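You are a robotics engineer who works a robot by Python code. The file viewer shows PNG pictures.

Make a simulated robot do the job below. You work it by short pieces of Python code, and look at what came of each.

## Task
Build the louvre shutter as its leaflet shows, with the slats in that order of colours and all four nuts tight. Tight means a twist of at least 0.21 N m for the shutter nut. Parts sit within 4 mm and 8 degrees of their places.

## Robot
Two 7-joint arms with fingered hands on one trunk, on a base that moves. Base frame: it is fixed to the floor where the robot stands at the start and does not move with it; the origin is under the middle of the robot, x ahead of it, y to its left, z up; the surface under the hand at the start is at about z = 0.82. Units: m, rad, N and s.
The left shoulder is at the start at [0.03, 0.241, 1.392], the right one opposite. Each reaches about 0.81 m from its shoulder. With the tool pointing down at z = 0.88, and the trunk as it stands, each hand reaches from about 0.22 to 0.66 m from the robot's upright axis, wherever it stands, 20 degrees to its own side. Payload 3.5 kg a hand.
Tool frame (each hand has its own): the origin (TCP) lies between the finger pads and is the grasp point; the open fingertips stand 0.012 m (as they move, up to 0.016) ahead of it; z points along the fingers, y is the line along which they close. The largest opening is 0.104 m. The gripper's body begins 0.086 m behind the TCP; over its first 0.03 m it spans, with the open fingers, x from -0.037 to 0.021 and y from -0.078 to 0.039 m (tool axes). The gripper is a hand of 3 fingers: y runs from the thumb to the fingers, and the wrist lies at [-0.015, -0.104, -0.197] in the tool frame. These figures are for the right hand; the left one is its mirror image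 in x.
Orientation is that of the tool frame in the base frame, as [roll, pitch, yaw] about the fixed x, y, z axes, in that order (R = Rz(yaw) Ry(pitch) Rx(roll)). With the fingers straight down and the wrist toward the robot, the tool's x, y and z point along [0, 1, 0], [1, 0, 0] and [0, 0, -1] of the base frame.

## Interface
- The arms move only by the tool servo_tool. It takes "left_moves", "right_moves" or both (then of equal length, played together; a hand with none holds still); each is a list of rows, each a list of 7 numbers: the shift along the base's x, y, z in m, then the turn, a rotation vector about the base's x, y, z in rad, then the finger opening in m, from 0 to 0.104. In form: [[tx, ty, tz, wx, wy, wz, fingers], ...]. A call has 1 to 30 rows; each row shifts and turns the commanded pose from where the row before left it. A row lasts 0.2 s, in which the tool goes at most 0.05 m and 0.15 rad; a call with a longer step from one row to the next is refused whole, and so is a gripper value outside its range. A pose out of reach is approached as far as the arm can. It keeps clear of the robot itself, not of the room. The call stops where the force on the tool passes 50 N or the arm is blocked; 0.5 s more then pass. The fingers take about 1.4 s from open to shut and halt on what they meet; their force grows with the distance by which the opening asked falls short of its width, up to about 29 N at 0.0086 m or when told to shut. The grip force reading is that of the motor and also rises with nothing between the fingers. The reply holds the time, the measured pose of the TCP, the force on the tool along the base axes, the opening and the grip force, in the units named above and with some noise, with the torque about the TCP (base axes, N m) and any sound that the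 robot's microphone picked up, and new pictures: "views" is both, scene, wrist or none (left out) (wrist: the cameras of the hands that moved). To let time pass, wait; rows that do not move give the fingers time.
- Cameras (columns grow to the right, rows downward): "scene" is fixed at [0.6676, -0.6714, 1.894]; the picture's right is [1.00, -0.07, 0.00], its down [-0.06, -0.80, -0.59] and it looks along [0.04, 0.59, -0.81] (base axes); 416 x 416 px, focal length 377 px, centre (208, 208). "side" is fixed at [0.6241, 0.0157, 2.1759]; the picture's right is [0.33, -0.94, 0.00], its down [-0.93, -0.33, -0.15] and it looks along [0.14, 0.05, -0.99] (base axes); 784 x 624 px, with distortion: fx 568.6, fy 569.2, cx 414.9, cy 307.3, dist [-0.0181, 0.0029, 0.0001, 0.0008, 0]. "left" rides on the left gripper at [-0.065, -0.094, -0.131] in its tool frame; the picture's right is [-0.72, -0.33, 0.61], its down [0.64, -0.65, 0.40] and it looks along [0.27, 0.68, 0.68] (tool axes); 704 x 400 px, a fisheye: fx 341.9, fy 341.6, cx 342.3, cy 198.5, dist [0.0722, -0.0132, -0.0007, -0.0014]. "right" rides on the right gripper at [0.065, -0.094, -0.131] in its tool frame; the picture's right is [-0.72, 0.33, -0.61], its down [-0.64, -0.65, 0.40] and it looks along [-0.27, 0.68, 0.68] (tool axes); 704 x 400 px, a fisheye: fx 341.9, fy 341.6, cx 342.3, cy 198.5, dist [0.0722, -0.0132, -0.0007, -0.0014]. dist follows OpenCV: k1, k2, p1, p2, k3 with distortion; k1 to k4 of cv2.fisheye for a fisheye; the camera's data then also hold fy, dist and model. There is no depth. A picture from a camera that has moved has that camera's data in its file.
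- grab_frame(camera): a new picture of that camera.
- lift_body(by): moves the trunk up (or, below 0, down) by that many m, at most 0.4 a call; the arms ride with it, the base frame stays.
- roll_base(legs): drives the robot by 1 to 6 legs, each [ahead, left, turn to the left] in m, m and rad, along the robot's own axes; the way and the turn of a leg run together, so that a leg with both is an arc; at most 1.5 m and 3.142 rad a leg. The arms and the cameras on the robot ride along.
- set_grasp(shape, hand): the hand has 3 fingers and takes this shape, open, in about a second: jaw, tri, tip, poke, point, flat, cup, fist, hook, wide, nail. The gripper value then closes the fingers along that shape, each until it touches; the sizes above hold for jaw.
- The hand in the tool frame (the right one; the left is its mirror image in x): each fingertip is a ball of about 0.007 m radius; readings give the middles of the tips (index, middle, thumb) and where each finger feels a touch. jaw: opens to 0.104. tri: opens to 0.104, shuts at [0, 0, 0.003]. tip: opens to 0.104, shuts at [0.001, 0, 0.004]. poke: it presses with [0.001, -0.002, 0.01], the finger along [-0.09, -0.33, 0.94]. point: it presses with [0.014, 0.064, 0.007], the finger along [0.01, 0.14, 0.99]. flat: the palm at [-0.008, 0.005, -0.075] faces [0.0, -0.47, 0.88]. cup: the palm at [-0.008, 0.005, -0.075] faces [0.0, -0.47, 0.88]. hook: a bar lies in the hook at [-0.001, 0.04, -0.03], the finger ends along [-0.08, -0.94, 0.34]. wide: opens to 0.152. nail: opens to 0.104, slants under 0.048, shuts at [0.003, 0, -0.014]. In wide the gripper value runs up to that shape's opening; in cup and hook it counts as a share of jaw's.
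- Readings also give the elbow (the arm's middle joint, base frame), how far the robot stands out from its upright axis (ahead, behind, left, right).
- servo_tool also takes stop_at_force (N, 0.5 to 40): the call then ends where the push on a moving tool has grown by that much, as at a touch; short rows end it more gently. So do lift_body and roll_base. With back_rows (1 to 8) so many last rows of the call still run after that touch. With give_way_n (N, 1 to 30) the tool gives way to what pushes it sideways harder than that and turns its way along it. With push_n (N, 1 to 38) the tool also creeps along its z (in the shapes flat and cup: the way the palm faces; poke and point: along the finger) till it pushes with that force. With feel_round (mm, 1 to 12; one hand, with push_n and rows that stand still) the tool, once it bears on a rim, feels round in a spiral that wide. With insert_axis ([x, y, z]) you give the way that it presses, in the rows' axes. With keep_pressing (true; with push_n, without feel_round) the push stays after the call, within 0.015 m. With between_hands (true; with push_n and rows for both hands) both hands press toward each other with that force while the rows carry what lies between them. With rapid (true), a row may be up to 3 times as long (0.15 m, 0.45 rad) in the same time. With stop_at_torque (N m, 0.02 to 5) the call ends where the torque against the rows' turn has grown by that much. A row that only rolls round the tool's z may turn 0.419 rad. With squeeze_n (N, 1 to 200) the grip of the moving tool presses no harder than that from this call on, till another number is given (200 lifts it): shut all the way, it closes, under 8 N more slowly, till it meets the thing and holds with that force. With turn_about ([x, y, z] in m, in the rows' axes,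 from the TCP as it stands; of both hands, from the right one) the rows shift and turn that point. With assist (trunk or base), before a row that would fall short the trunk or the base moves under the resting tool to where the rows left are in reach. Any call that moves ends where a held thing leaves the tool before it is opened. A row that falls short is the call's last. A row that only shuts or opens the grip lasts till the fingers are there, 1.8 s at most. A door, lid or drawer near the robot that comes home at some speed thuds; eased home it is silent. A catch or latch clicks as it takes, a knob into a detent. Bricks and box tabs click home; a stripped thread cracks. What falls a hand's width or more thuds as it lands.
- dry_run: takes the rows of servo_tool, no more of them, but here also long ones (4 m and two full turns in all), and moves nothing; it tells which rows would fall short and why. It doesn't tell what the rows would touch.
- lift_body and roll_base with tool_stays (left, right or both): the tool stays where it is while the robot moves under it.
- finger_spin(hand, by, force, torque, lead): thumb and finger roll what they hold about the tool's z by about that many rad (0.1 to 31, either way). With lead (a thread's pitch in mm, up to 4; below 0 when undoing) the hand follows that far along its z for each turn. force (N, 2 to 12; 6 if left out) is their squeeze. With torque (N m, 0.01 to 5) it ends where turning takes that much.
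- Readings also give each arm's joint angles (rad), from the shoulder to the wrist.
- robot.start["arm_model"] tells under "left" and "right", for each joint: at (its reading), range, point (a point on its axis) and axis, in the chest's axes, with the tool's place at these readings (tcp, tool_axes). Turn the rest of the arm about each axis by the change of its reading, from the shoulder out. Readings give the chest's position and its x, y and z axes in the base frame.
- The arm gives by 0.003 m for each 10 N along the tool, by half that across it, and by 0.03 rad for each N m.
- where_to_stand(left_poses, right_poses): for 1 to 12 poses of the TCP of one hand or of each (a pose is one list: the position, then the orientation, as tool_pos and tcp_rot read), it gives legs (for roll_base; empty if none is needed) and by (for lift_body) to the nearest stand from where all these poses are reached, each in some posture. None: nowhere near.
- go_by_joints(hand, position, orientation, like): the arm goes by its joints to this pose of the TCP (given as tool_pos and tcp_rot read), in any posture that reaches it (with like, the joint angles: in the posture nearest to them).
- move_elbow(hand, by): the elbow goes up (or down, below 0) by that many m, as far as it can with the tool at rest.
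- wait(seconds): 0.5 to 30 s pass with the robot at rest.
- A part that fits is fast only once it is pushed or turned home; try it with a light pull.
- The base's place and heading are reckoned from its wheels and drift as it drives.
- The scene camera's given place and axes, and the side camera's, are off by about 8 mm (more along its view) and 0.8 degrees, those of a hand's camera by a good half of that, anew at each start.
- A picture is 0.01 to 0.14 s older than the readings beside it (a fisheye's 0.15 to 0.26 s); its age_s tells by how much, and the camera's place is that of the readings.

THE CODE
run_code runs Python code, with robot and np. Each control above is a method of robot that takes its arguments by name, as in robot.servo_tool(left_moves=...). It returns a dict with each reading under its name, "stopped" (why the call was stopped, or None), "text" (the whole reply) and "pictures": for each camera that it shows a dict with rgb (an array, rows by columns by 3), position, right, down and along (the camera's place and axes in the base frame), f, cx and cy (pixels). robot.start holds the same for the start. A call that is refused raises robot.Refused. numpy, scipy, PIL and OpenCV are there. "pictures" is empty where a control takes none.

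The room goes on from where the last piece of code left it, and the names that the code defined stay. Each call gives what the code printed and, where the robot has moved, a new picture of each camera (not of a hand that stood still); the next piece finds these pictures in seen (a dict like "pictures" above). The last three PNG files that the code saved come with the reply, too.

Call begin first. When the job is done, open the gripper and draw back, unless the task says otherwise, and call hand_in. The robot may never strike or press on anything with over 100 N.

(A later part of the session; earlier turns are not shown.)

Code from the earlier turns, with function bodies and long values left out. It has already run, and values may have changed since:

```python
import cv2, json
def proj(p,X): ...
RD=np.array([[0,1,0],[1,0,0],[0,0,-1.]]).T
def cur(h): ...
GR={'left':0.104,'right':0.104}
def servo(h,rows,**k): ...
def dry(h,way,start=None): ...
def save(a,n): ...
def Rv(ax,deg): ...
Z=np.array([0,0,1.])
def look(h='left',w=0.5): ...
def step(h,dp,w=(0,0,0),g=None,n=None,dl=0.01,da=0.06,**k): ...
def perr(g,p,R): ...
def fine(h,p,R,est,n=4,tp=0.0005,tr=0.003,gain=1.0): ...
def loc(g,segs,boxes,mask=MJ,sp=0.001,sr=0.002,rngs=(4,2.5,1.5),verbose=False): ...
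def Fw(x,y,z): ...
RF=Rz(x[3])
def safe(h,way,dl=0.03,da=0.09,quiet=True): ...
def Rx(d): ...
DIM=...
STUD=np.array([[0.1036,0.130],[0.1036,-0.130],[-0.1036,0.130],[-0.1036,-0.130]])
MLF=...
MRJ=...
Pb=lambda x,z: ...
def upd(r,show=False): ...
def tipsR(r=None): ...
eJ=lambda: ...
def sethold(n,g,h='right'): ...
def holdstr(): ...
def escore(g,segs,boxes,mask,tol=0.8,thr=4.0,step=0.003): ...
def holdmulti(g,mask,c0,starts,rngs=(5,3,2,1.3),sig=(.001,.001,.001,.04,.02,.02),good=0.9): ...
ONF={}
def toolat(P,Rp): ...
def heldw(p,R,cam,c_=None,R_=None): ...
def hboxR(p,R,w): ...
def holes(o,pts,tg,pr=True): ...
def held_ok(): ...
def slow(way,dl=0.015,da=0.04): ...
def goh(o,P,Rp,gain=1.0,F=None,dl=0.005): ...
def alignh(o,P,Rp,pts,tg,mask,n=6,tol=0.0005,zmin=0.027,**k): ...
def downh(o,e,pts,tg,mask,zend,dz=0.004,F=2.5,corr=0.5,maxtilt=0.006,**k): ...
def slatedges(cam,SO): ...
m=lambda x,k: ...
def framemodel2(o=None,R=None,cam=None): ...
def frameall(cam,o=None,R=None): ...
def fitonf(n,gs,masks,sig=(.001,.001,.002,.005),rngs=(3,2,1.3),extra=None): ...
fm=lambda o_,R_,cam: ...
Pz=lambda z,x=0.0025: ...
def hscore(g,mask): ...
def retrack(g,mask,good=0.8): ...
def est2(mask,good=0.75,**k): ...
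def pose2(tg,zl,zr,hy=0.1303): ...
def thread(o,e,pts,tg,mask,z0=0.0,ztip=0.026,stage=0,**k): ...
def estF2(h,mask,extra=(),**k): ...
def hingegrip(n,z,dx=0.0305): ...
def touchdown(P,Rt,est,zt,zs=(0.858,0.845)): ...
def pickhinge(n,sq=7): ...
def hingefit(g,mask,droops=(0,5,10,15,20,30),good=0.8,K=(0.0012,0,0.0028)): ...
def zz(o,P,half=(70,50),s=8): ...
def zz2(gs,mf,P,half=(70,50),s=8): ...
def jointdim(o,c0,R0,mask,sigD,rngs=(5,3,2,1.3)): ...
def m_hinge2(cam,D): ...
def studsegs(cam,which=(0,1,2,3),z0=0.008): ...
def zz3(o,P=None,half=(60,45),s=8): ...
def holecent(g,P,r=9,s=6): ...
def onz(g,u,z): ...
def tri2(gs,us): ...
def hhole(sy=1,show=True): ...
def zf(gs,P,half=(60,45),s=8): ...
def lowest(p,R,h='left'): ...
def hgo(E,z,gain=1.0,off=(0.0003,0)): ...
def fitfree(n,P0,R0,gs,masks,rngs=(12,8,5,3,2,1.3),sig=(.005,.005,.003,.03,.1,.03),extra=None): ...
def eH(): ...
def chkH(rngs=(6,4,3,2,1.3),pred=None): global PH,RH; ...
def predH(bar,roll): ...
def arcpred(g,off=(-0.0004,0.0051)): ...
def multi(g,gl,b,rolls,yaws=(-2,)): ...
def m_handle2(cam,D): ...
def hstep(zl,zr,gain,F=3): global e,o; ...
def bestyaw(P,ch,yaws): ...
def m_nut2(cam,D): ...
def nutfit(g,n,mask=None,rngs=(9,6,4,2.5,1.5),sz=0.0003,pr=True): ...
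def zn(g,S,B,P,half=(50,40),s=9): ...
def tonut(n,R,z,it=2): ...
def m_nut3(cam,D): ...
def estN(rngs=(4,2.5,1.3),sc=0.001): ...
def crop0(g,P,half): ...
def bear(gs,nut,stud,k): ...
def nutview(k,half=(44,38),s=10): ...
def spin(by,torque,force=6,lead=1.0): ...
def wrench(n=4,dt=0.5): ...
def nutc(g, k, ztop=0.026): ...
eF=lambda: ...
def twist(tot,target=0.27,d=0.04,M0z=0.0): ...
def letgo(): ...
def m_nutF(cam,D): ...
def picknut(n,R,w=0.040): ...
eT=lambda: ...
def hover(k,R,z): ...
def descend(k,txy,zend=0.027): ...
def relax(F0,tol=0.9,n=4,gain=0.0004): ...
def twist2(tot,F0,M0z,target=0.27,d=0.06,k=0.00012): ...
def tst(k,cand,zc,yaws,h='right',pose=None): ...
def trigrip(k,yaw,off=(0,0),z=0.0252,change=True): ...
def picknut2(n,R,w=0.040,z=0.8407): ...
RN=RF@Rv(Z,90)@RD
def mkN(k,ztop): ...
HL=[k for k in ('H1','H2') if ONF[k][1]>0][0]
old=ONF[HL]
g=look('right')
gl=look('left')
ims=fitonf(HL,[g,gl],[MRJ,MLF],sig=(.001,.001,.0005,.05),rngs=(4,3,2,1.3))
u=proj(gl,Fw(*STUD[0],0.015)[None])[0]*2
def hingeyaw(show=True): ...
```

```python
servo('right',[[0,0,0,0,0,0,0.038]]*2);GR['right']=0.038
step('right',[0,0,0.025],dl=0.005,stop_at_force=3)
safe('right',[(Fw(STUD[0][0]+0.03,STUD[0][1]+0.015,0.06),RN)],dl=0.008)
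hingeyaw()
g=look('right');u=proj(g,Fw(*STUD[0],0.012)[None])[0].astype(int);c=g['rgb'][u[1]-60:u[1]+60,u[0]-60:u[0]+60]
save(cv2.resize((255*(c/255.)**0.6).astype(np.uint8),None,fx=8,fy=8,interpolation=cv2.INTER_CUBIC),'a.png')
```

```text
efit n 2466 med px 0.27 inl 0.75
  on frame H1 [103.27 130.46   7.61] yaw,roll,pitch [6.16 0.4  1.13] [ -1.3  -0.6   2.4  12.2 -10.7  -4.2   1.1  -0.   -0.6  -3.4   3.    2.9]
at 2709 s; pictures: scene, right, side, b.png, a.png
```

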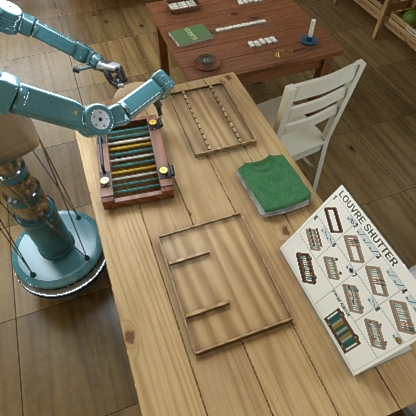

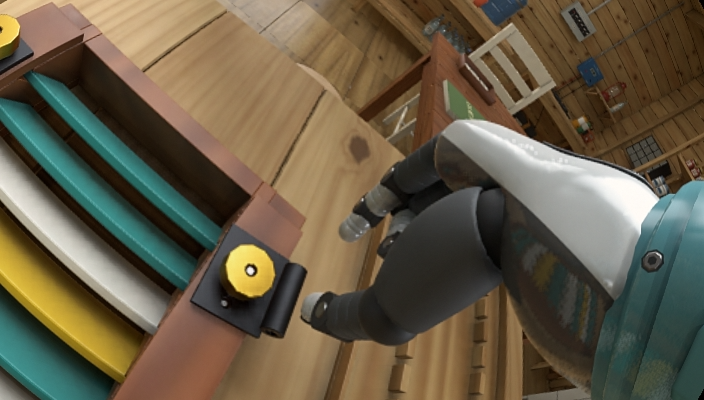

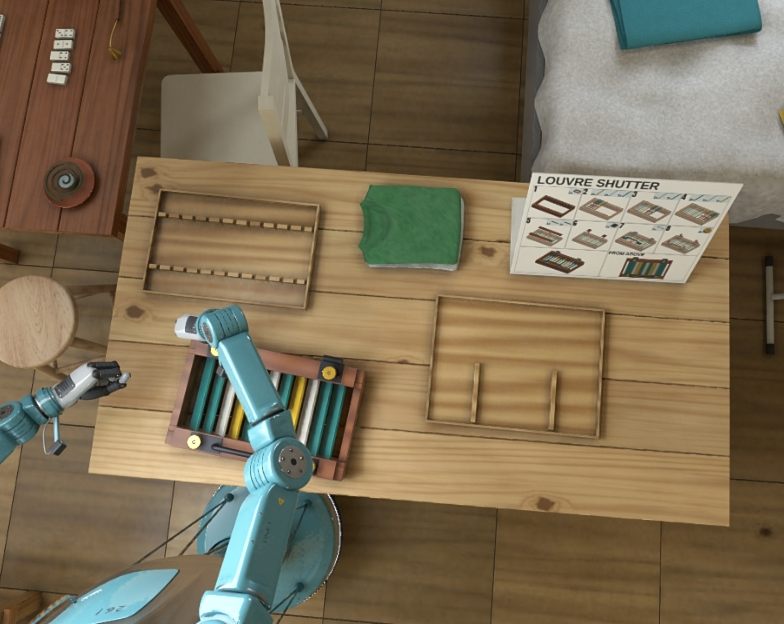

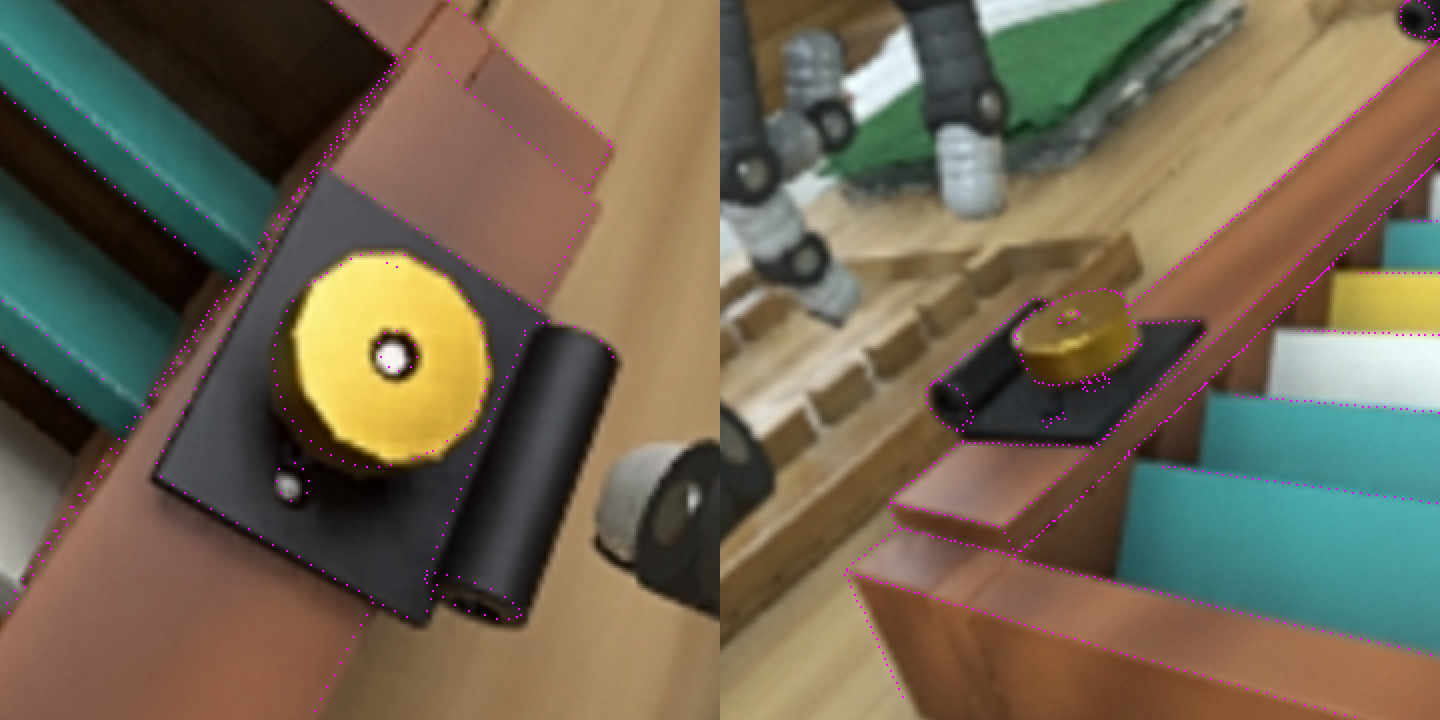

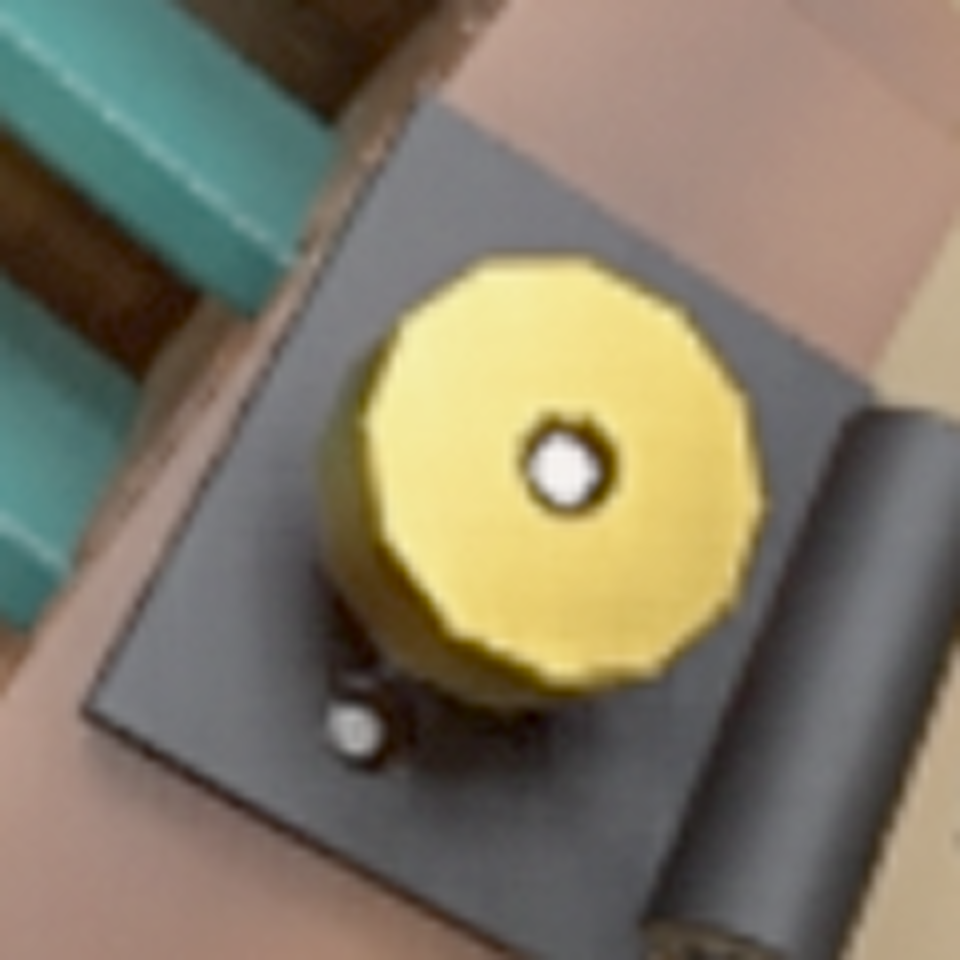

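```python
def eW():
    g=look('right');S,B=frameall(g['position']);return loc(g,S,B,mask=MRJ,sp=0.0015,sr=0.008,rngs=(9,6,4,2.5,1.5))
servo('right',[[0,0,0,0,0,0,0.066]]*3);GR['right']=0.066;print(tipsR())
Pk=lambda y,z:Fw(STUD[0][0]+0.030,STUD[0][1]+y,z)
g=fine('right',Pk(-0.002,0.042),RN,eW,n=3,tp=0.0008,tr=0.01,gain=0.85)
dp,w=perr(g,Pk(-0.002,0.024),RN);r=step('right',dp,w*0,dl=0.003,stop_at_force=2)
g=fine('right',Pk(-0.004,0.0228),RN,eW,n=2,tp=0.0008,tr=0.012,gain=0.7)
print(tipsR());hingeyaw()
```

```text
ff 0.1 w 64.8 tips [[-0.1, 39.1, 3.8], [-9.3, -3.0, -46.9], [-0.1, -41.6, 3.2]] touch None F [-0.1  0.1  0.1]
  fine 0 [ -0.44 -15.91 -20.97] [-13.5  18.8   1.4] dx [-2.3 -0.8  2.1 14.7 -9.5 -3.4]
  fine 1 [-0.19 -2.37 -2.58] [-4.8  6.1  2.1] dx [ -1.4  -1.    1.5  15.2 -10.8  -4.8]
  fine 2 [ 0.37 -0.68 -0.44] [ 1.1 -4.9  1.1] dx [-1.3 -0.4  1.6 15.2 -9.7 -3.5]
  fine 3 [0.66 0.42 0.1 ] [ 4.8 -0.1  0.2] dx [-1.7 -0.7  0.9 13.1 -7.1 -3.5]
  fine 0 [-1.91 -2.65 -2.1 ] [ 8.3 -0.2 -1.3] dx [-1.5 -0.2  2.4 10.4 -7.5 -1.1]
  fine 1 [-1.23 -1.11  0.09] [ 0.4  2.2 -2. ] dx [-1.6 -0.   1.6  9.  -7.6 -0.3]
  fine 2 [ 0.96 -0.42 -0.01] [-1.9 -6.7 -2.4] dx [-1.1 -0.4  2.1  8.4 -8.  -0.4]
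ff 0.0 w 64.8 tips [[-0.1, 39.1, 3.8], [-9.3, -3.0, -46.9], [-0.1, -41.6, 3.2]] touch None F [0.2 0.2 0.3]
efit n 2412 med px 0.28 inl 0.75
  on frame H1 [102.99 130.58   7.69] yaw,roll,pitch [ 4.7  -0.23  1.83] [-0.5 -0.4  1.8 11.4 -6.1 -1.2  1.1  0.  -0.6 -3.2  2.5  3.6]
at 2720 s; pictures: scene, right, side, b.png
```

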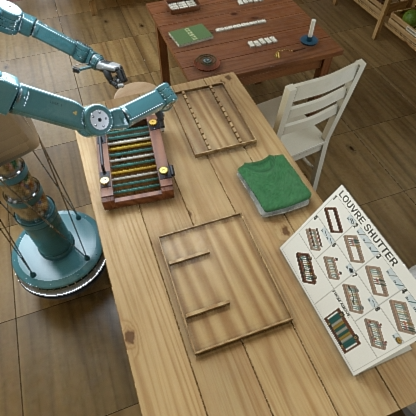

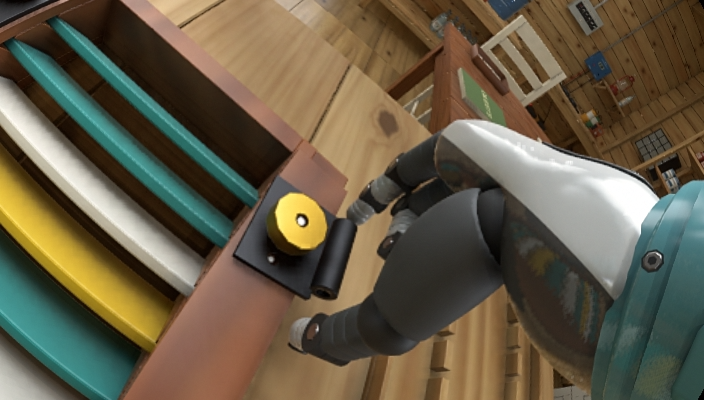

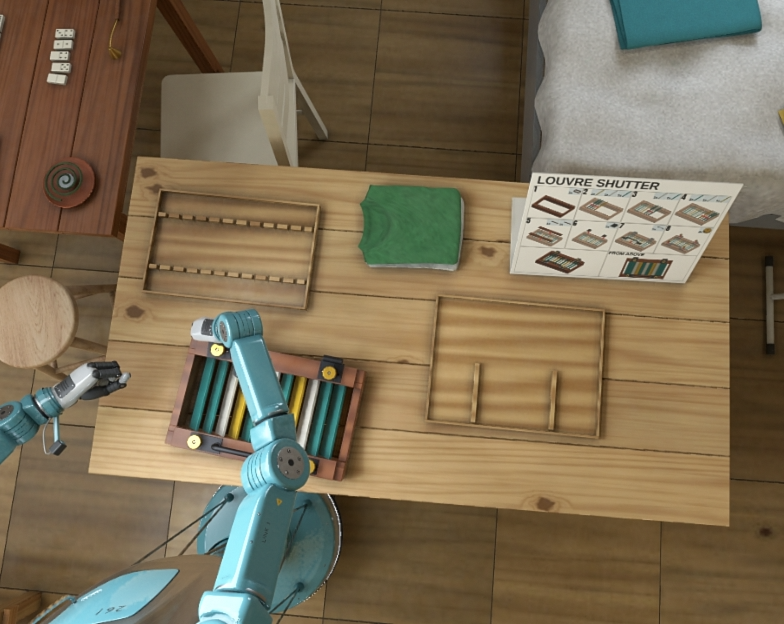

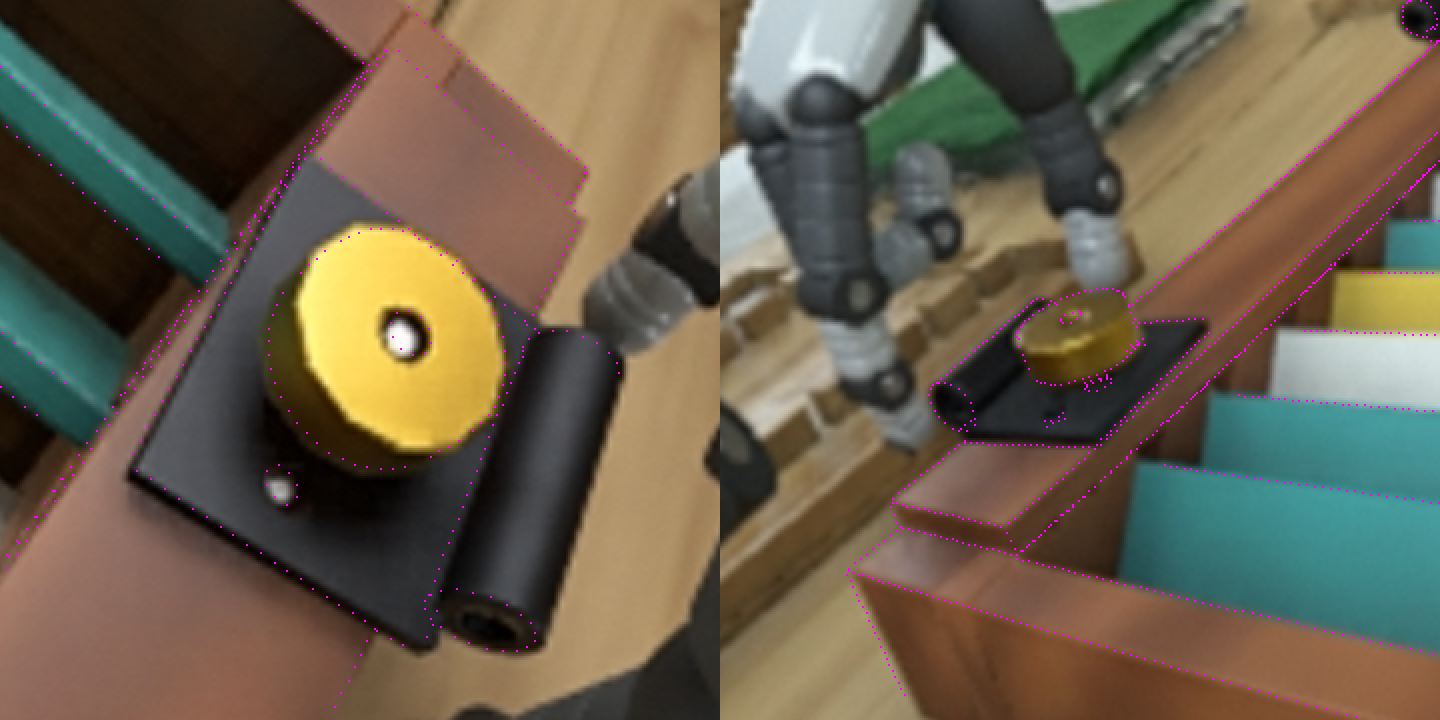

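```python
for i in range(10):
    r=step('right',RF@np.array([0,-0.0012 if ONF['H1'][3]>0.045 else -0.0007,0]),dl=0.0006,stop_at_force=2)
    hingeyaw(False);print(i,tipsR()[-90:])
    if ONF['H1'][3]<0.016 or r['stopped']: break
hingeyaw()
```

```text
efit n 2412 med px 0.28 inl 0.75
  on frame H1 [103.1  130.53   7.68] yaw,roll,pitch [ 4.69 -0.15  1.82] [-0.5 -1.   1.  11.8 -5.9 -0.9  1.   0.  -0.6 -3.2  2.4  3.7]
0 [[-0.1, 39.1, 3.8], [-9.3, -3.0, -46.9], [-0.1, -41.6, 3.2]] touch None F [ 0.4  0.4 -0.2]
efit n 2406 med px 0.28 inl 0.75
  on frame H1 [102.95 130.54   7.7 ] yaw,roll,pitch [ 4.62 -0.2   1.97] [-0.6 -0.7  1.1 12.3 -4.7 -0.3  1.1 -0.  -0.7 -4.1  2.9  3.6]
1 [[-0.1, 39.1, 3.8], [-9.3, -3.0, -46.9], [-0.1, -41.6, 3.2]] touch None F [-0.  -0.3  0.2]
efit n 2413 med px 0.27 inl 0.75
  on frame H1 [103.1  130.49   7.71] yaw,roll,pitch [ 4.53 -0.27  1.84] [-0.9 -0.   0.6 12.  -5.1  0.1  1.   0.  -0.6 -4.1  2.9  3.7]
2 [[-0.1, 39.1, 3.8], [-9.3, -3.0, -46.9], [-0.1, -41.6, 3.2]] touch None F [ 0.  -0.3  0.2]
efit n 2415 med px 0.28 inl 0.74
  on frame H1 [103.24 130.49   7.67] yaw,roll,pitch [ 4.44 -0.3   1.78] [-0.5 -0.5  1.2 13.4 -5.4 -2.3  1.   0.1 -0.6 -4.   3.   3.7]
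3 ps [[-0.1, 39.1, 3.8], [-9.3, -3.0, -46.9], [-0.1, -41.6, 3.2]] touch None F [0.5 0.2 0. ]
efit n 2406 med px 0.28 inl 0.75
  on frame H1 [103.46 130.14   7.64] yaw,roll,pitch [ 3.7  -0.36  1.5 ] [-0.8 -1.2  1.1 12.7 -6.2 -3.2  1.   0.1 -0.5 -3.7  2.7  1.9]
4 ps [[-0.3, 40.8, 4.5], [-9.3, -3.0, -46.9], [-0.1, -41.6, 3.2]] touch None F [0.1 0.5 0.2]
efit n 2416 med px 0.28 inl 0.76
  on frame H1 [103.18 130.05   8.12] yaw,roll,pitch [ 3.71 -0.62 -0.27] [-0.5 -0.5  1.5 11.2 -6.8 -2.6  1.1 -0.  -0.7 -4.2  2.5  1.6]
5 [[-0.3, 40.8, 4.5], [-9.3, -3.0, -46.9], [-0.1, -41.6, 3.2]] touch None F [ 0.1 -0.   0.2]
efit n 2415 med px 0.28 inl 0.75
  on frame H1 [103.   130.12   8.23] yaw,roll,pitch [ 2.03 -0.09 -0.48] [-0.7 -0.2  1.3 12.3 -7.3 -2.8  1.1 -0.  -0.7 -4.3  2.1  2.3]
6 ps [[-0.3, 40.8, 4.5], [-9.3, -3.0, -46.9], [-0.1, -41.6, 3.2]] touch None F [0.  0.2 0.1]
efit n 2421 med px 0.29 inl 0.75
  on frame H1 [103.03 129.91   8.25] yaw,roll,pitch [ 1.92 -0.5  -0.2 ] [-0.7 -1.   1.8 13.4 -7.4 -4.1  0.9  0.1 -0.5 -4.1  3.2  2.3]
7 -3.0, -46.9], [-0.1, -41.6, 3.2]] touch [[-0.4, 33.5, 3.2], None, None] F [ 0.5  0.7 -0.1]
efit n 2399 med px 0.27 inl 0.77
  on frame H1 [103.64 130.03   8.2 ] yaw,roll,pitch [ 0.34 -0.34 -0.2 ] [-0.7 -0.8  1.4 13.2 -6.7 -3.7  0.9  0.2 -0.5 -2.8  3.3  3.4]
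8  -3.0, -46.9], [-0.1, -41.6, 3.2]] touch [[0.0, 34.2, 1.3], None, None] F [ 0.1  0.5 -0. ]
efit n 2411 med px 0.27 inl 0.76
  on frame H1 [103.68 130.12   8.19] yaw,roll,pitch [ 0.29 -0.22 -0.36] [-0.8 -0.7  1.5 12.9 -7.5 -3.6  1.   0.1 -0.5 -2.8  3.3  3.3]
at 2738 s; pictures: scene, right, side, b.png
```

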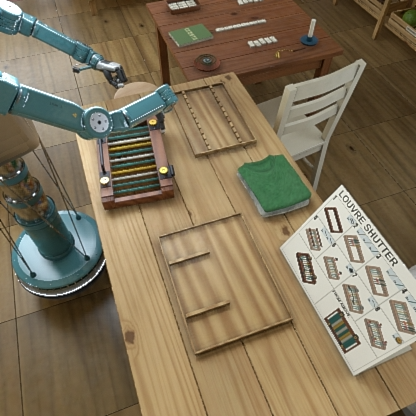

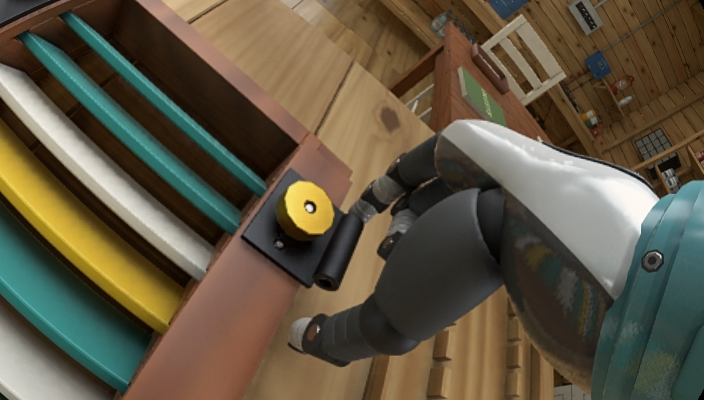

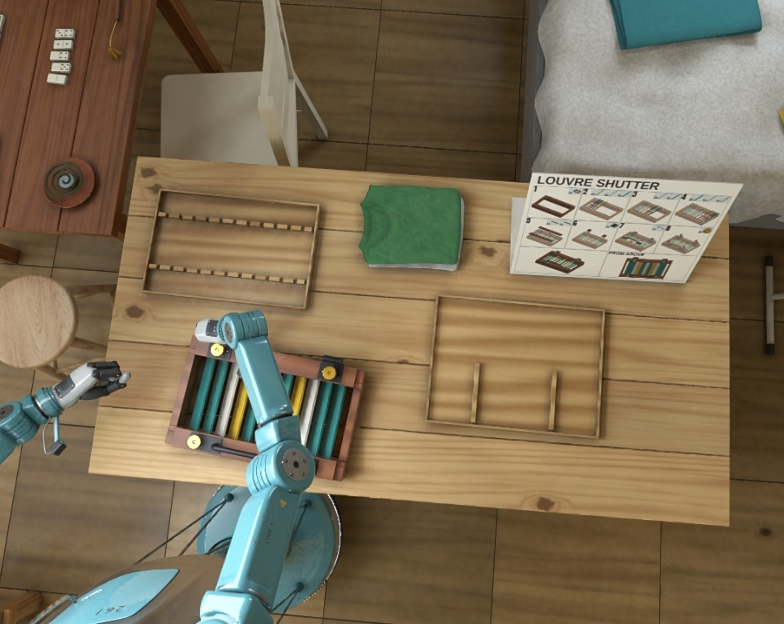

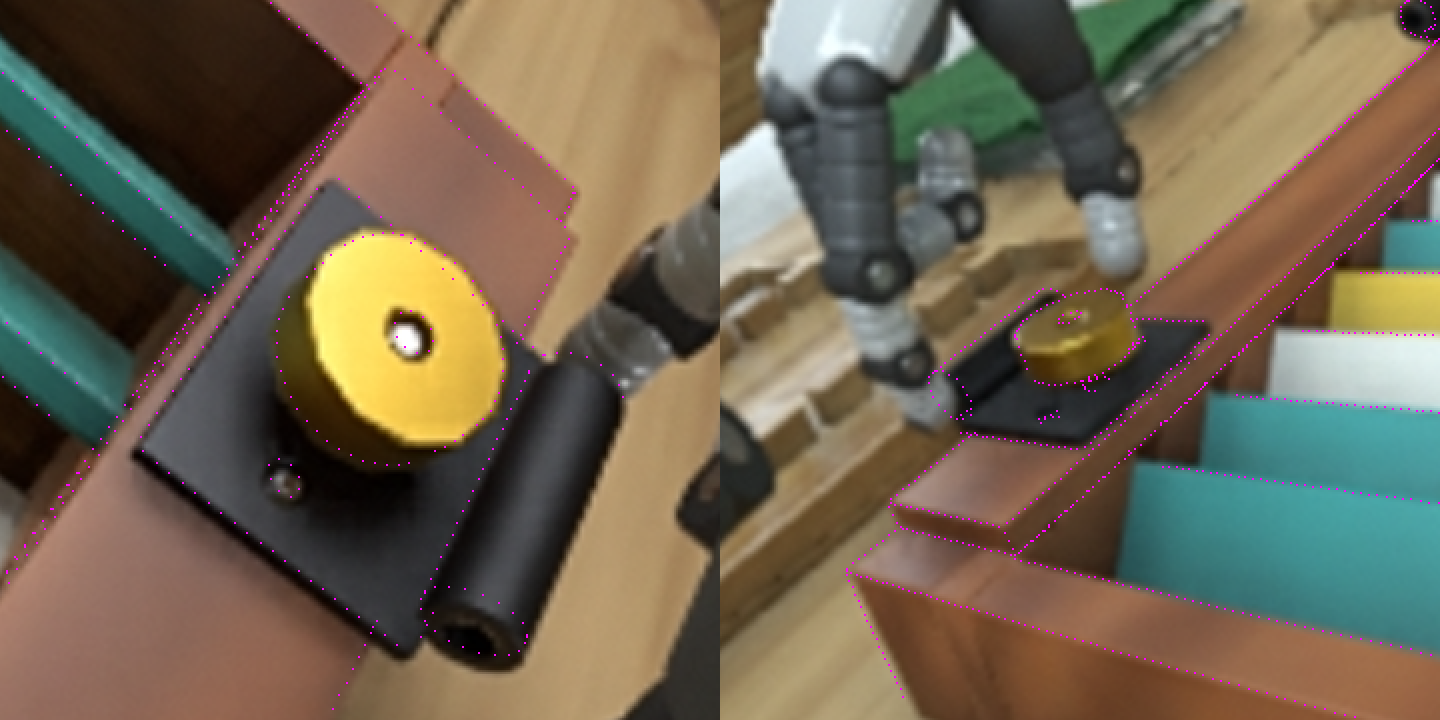

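```python
step('right',RF@np.array([0,0.004,0]),dl=0.002);step('right',[0,0,0.028],dl=0.005,stop_at_force=3)
servo('right',[[0,0,0,0,0,0,0.038]]*3);GR['right']=0.038
R80=RF@Rv(Z,80)@RD
safe('right',[(Fw(*STUD[0],0.05),R80)],dl=0.008,da=0.05)
ONF['N4']=(STUD[0][0],STUD[0][1],0.0268-0.0106,0)
P0=Fw(STUD[0][0],STUD[0][1]+0.0003,0.0262)
g=fine('right',P0+[0,0,0.018],R80,eW,n=3,tp=0.0008,tr=0.01,gain=0.85)
dp,w=perr(g,P0+[0,0,0.002],R80);r=step('right',dp,w*0,dl=0.003,stop_at_force=2)
g=fine('right',P0,R80,eW,n=3,tp=0.0007,tr=0.012,gain=0.7);print(nutc(g,0,0.0268))
hingeyaw(False)
servo('right',[[0,0,0,0,0,0,0.034]]*2)
r=spin(2.5,0.05);hingeyaw()
```

```text
fine 0 [ 0.24  0.8  -6.  ] [-15.4  13.4   1.9] dx [-0.4 -0.6  0.1 21.  -4.4 -1.8]
  fine 1 [-0.76  0.33 -1.17] [-1.4 -2.   0.9] dx [-0.2 -0.2  0.3 18.2 -3.7  0.9]
  fine 2 [ 0.45 -0.16  0.49] [-2.2 -2.3  0.7] dx [-0.6 -0.9  0.1 20.1 -3.3  0.2]
  fine 0 [ 0.17 -0.56 -1.64] [-1.9 -0.9  1.6] dx [-0.5  0.   0.  19.7 -5.7 -0.3]
  fine 1 [-0.71 -0.12 -0.68] [-1.7 -0.2  1.8] dx [-1.   0.5  0.9 19.8 -5.6 -0.3]
  fine 2 [-0.7  -0.22 -0.65] [-1.7 -0.6  1.6] dx [-1.   0.6  1.  19.7 -5.3 -0.1]
  fine 3 [-0.    0.39  0.34] [-1.4 -1.5  1.2] dx [ 0.3 -0.2 -0.2 18.7 -4.5 -1.7]
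(array([ 0.0003, -0.0004]), np.float64(0.6197095359594008))
efit n 2382 med px 0.28 inl 0.74
  on frame H1 [103.88 129.5    7.76] yaw,roll,pitch [-0.17  0.03  0.68] [ 0.3 -0.2 -0.2 16.6 -3.  -0.9  1.   0.  -0.6 -3.9  2.1  3.4]
stops so far: 1
fingers rolled: 2.496
strokes: 5 | stopped: None | M [0.02, 0.0, 0.0]
efit n 2376 med px 0.28 inl 0.75
  on frame H1 [103.94 129.52   7.58] yaw,roll,pitch [-0.19  0.27  1.38] [ 0.3 -0.2 -0.1 16.2 -3.7 -1.7  1.   0.1 -0.5 -3.6  2.2  3.4]
at 2766 s; pictures: scene, right, side, b.png
```

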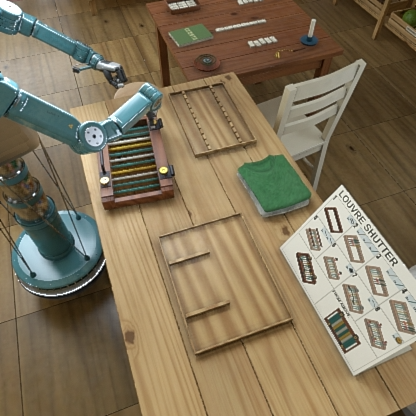

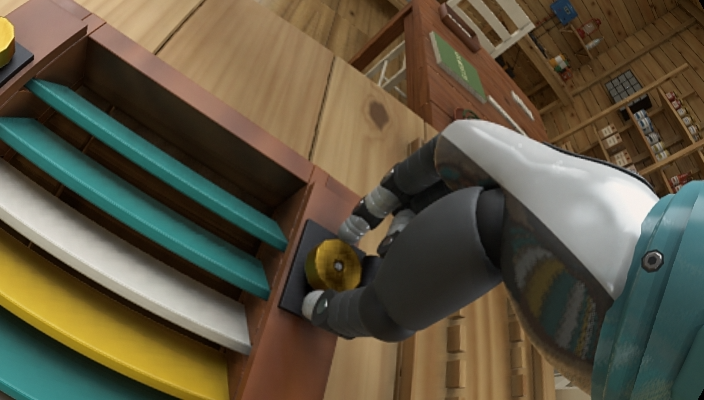

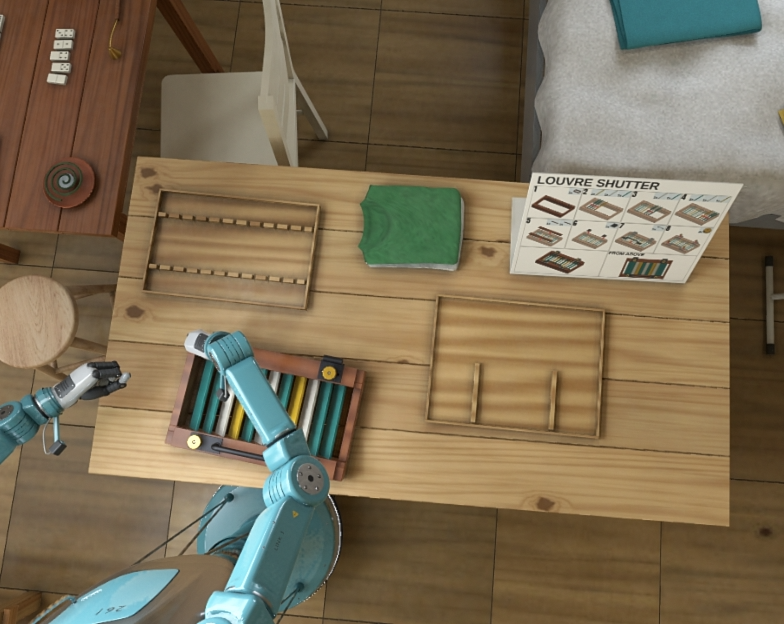

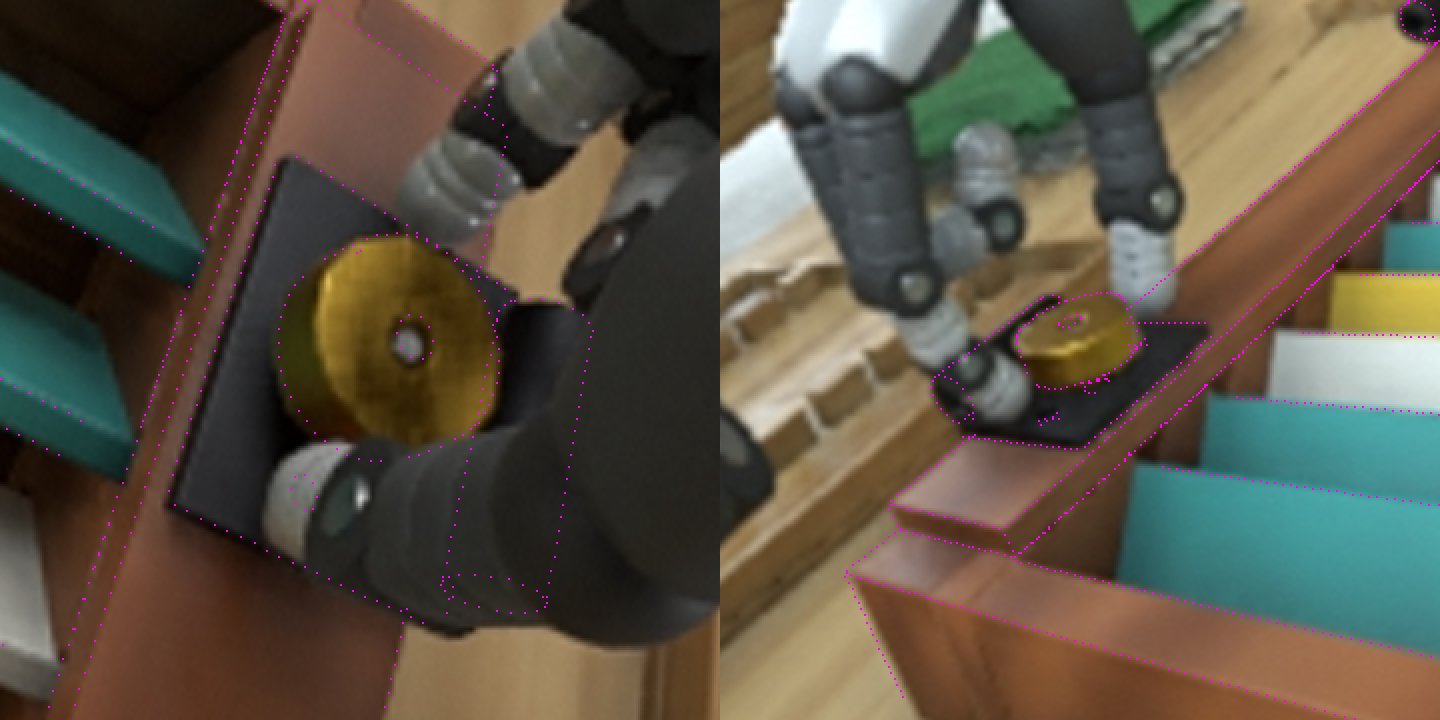

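```python
r=spin(4.0,0.05)
if not r['stopped']: r=spin(2.0,0.05)
ONF['N4']=(STUD[0][0],STUD[0][1],0.0154,0);hingeyaw();gs=nutview(0)
```

```text
STOPPED: the twist at the wrist rose to the torque asked for
stops so far: 1
fingers rolled: 1.326
strokes: 2
stopped: the twist at the wrist rose to the torque asked for | stopped: the twist at the wrist rose to the torque asked for | M [0.0, 0.03, 0.01]
efit n 2362 med px 0.29 inl 0.75
  on frame H1 [104.24 129.55   7.46] yaw,roll,pitch [-0.44  0.57  0.4 ] [-0.7 -0.7 -0.3 20.3 -1.4 -0.3  1.1  0.  -0.6 -3.8  2.1  3.3]
tcp [ 0.1  0.4 25.3] kin [ 0.8  0.3 26.5] tilt [ 0.2 -0.1] ff 0.1 w 33.2 tips [[-0.5, 23.6, 4.0], [-9.0, -3.4, -48.0], [0.8, -25.3, 2.7]] touch None F [ 0.1 -0.2  0.1]
at 2776 s; pictures: scene, side, b.png, a.png
```

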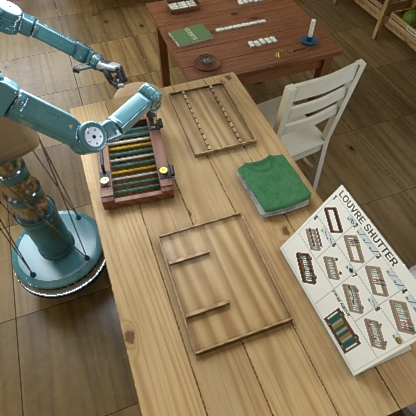

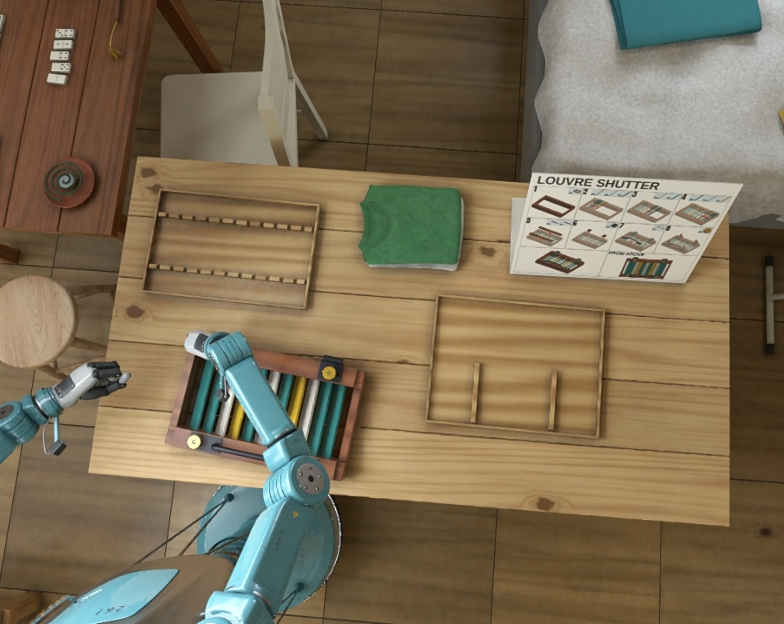

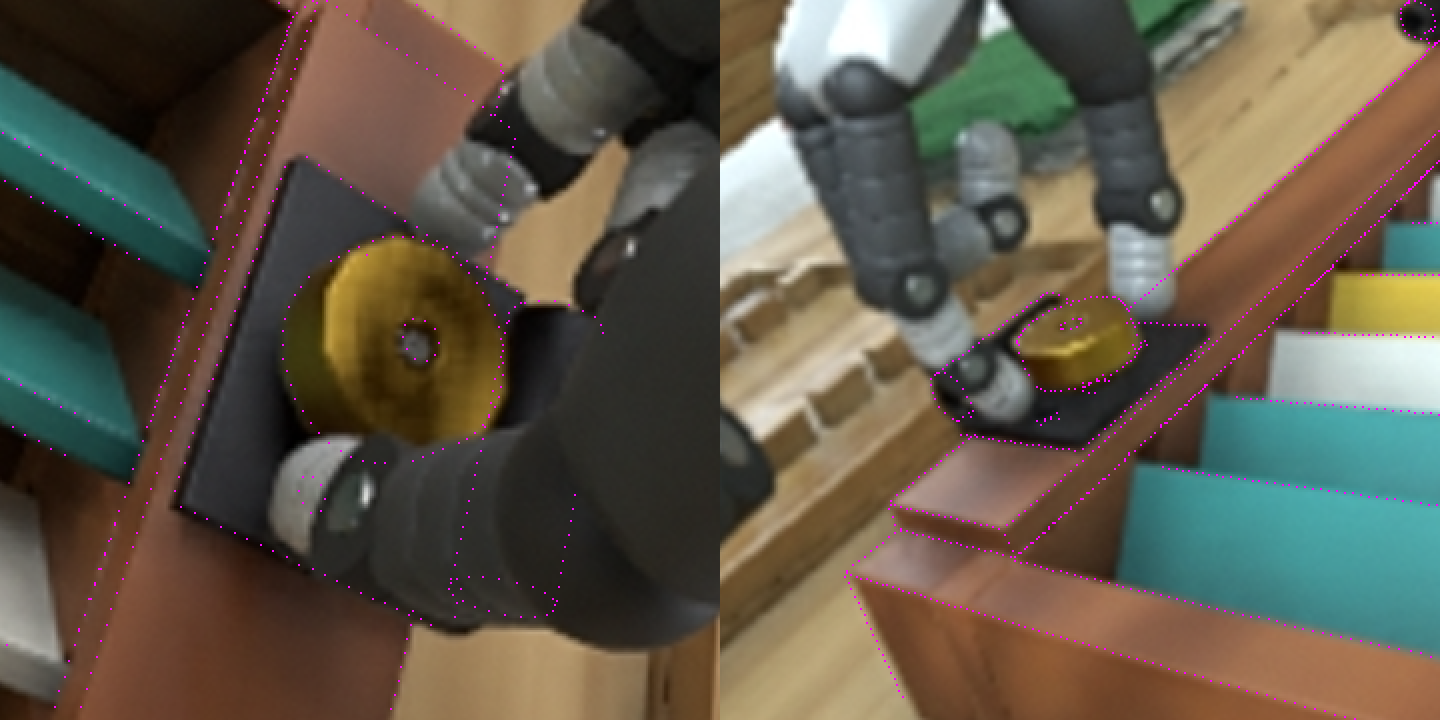

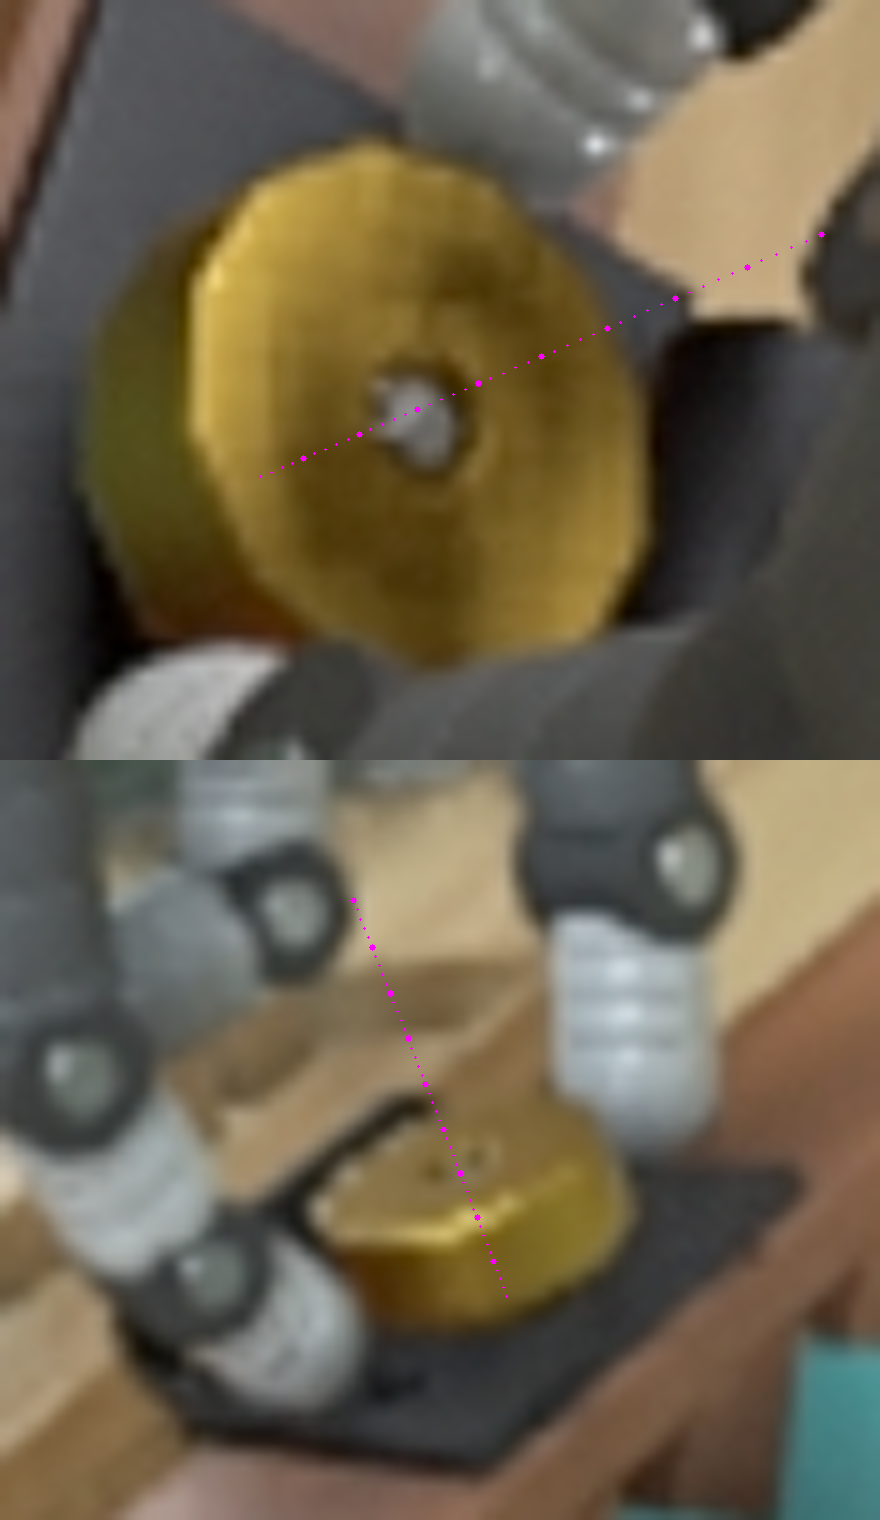

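```python
def trigrip(k,yaw,off=(0,0),z=0.0248,change=True,est=None,ztop=0.026):
    est=est or eW
    if change:
        servo('right',[[0,0,0,0,0,0,0.038]]*2);GR['right']=0.038
        step('right',[0,0,0.05],dl=0.006,stop_at_force=3)
        upd(robot.set_grasp(shape='tri',hand='right'))
    servo('right',[[0,0,0,0,0,0,0.039]]*3);GR['right']=0.039;R=RF@Rv(Z,yaw)@RD
    safe('right',[(Fw(*STUD[k],0.055),R)],dl=0.01,da=0.05)
    P=Fw(STUD[k][0]+off[0],STUD[k][1]+off[1],z)
    g=fine('right',P+[0,0,0.02],R,est,n=3,tp=0.0008,tr=0.008,gain=0.85)
    x,s=nutc(g,k,ztop);print('nut',x*1000,s)
    dp,w=perr(g,P+[0,0,0.002],R);r=step('right',dp,w,dl=0.003,stop_at_force=2.5)
    if r['stopped']: raise RuntimeError(r['stopped'])
    g=fine('right',P,R,est,n=3,tp=0.0007,tr=0.01,gain=0.7)
    F0,M0=wrench(8);print('open',F0.round(2),M0.round(3))
    servo('right',[[0,0,0,0,0,0,0.034],[0,0,0,0,0,0,0.0],[0,0,0,0,0,0,0.0]],squeeze_n=6);F,M=wrench(3);print((F-F0).round(1),tipsR())
    return F0,M0
p,R=cur('right');print(dry('right',[(p+[0,0,0.05],R),(p+[0,0,0.03],Rv(Z,32)@R),(p,Rv(Z,32)@R),(p,R)])[:200])
F0,M0=trigrip(0,112,(0.0003,-0.0003))
gs=nutview(0)
```

```text
every row is in reach
right fingertips at the last pose, as now bent (base frame): [[0.572, 0.496, 0.888], [0.58, 0.468, 0.94], [0.57, 0.447, 0.89]]
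  fine 0 [  0.49   0.83 -13.69] [-6.3 13.1 -2. ] dx [-1.1 -2.   1.5 14.9 -7.  -3.1]
  fine 1 [-0.1   1.   -1.96] [-1.8  1.5  0.2] dx [ 0.4 -0.5  1.3 14.8 -7.  -4.8]
  fine 2 [ 0.61 -0.46  0.11] [-2.5  0.7 -0.6] dx [-0.2 -0.9  1.2 16.2 -5.5 -4.1]
nut [-0.231   0.1313] 0.7313799773537036
  fine 0 [-0.44 -1.68 -1.32] [-2.5 -1.1 -0.8] dx [-0.1 -0.3  0.3 15.2 -5.  -3.9]
  fine 1 [-0.08 -0.61 -0.19] [-2.2 -1.1 -0.5] dx [-0.9 -1.   0.6 14.7 -3.6 -4.5]
open [-0.06 -0.01 -0.05] [-0.     0.     0.006]
[ 1.2 -3.1  1. ] ff 6.0 w 25.4 tips [[9.6, 19.6, 4.6], [-8.8, 17.7, 3.3], [-0.4, -21.1, 3.5]] touch [[5.2, 14.1, 4.0], [-7.5, 10.9, 3.2], [-0.7, -15.5, 3.1]] F [ 0.5 -3.3  1.1]
tcp [ 1.3 -0.6 24.9] kin [ 1.5 -0.9 23. ] tilt [-0.2 -0.2] ff 6.1 w 25.4 tips [[9.6, 19.6, 4.6], [-8.8, 17.7, 3.3], [-0.4, -21.1, 3.5]] touch [[6.2, 13.1, 3.9], [-7.1, 12.2, 3.4], [-0.7, -15.6, 2.7]] F [ 0.7 -3.4  1. ]
at 2799 s; pictures: scene, right, side, a.png
```

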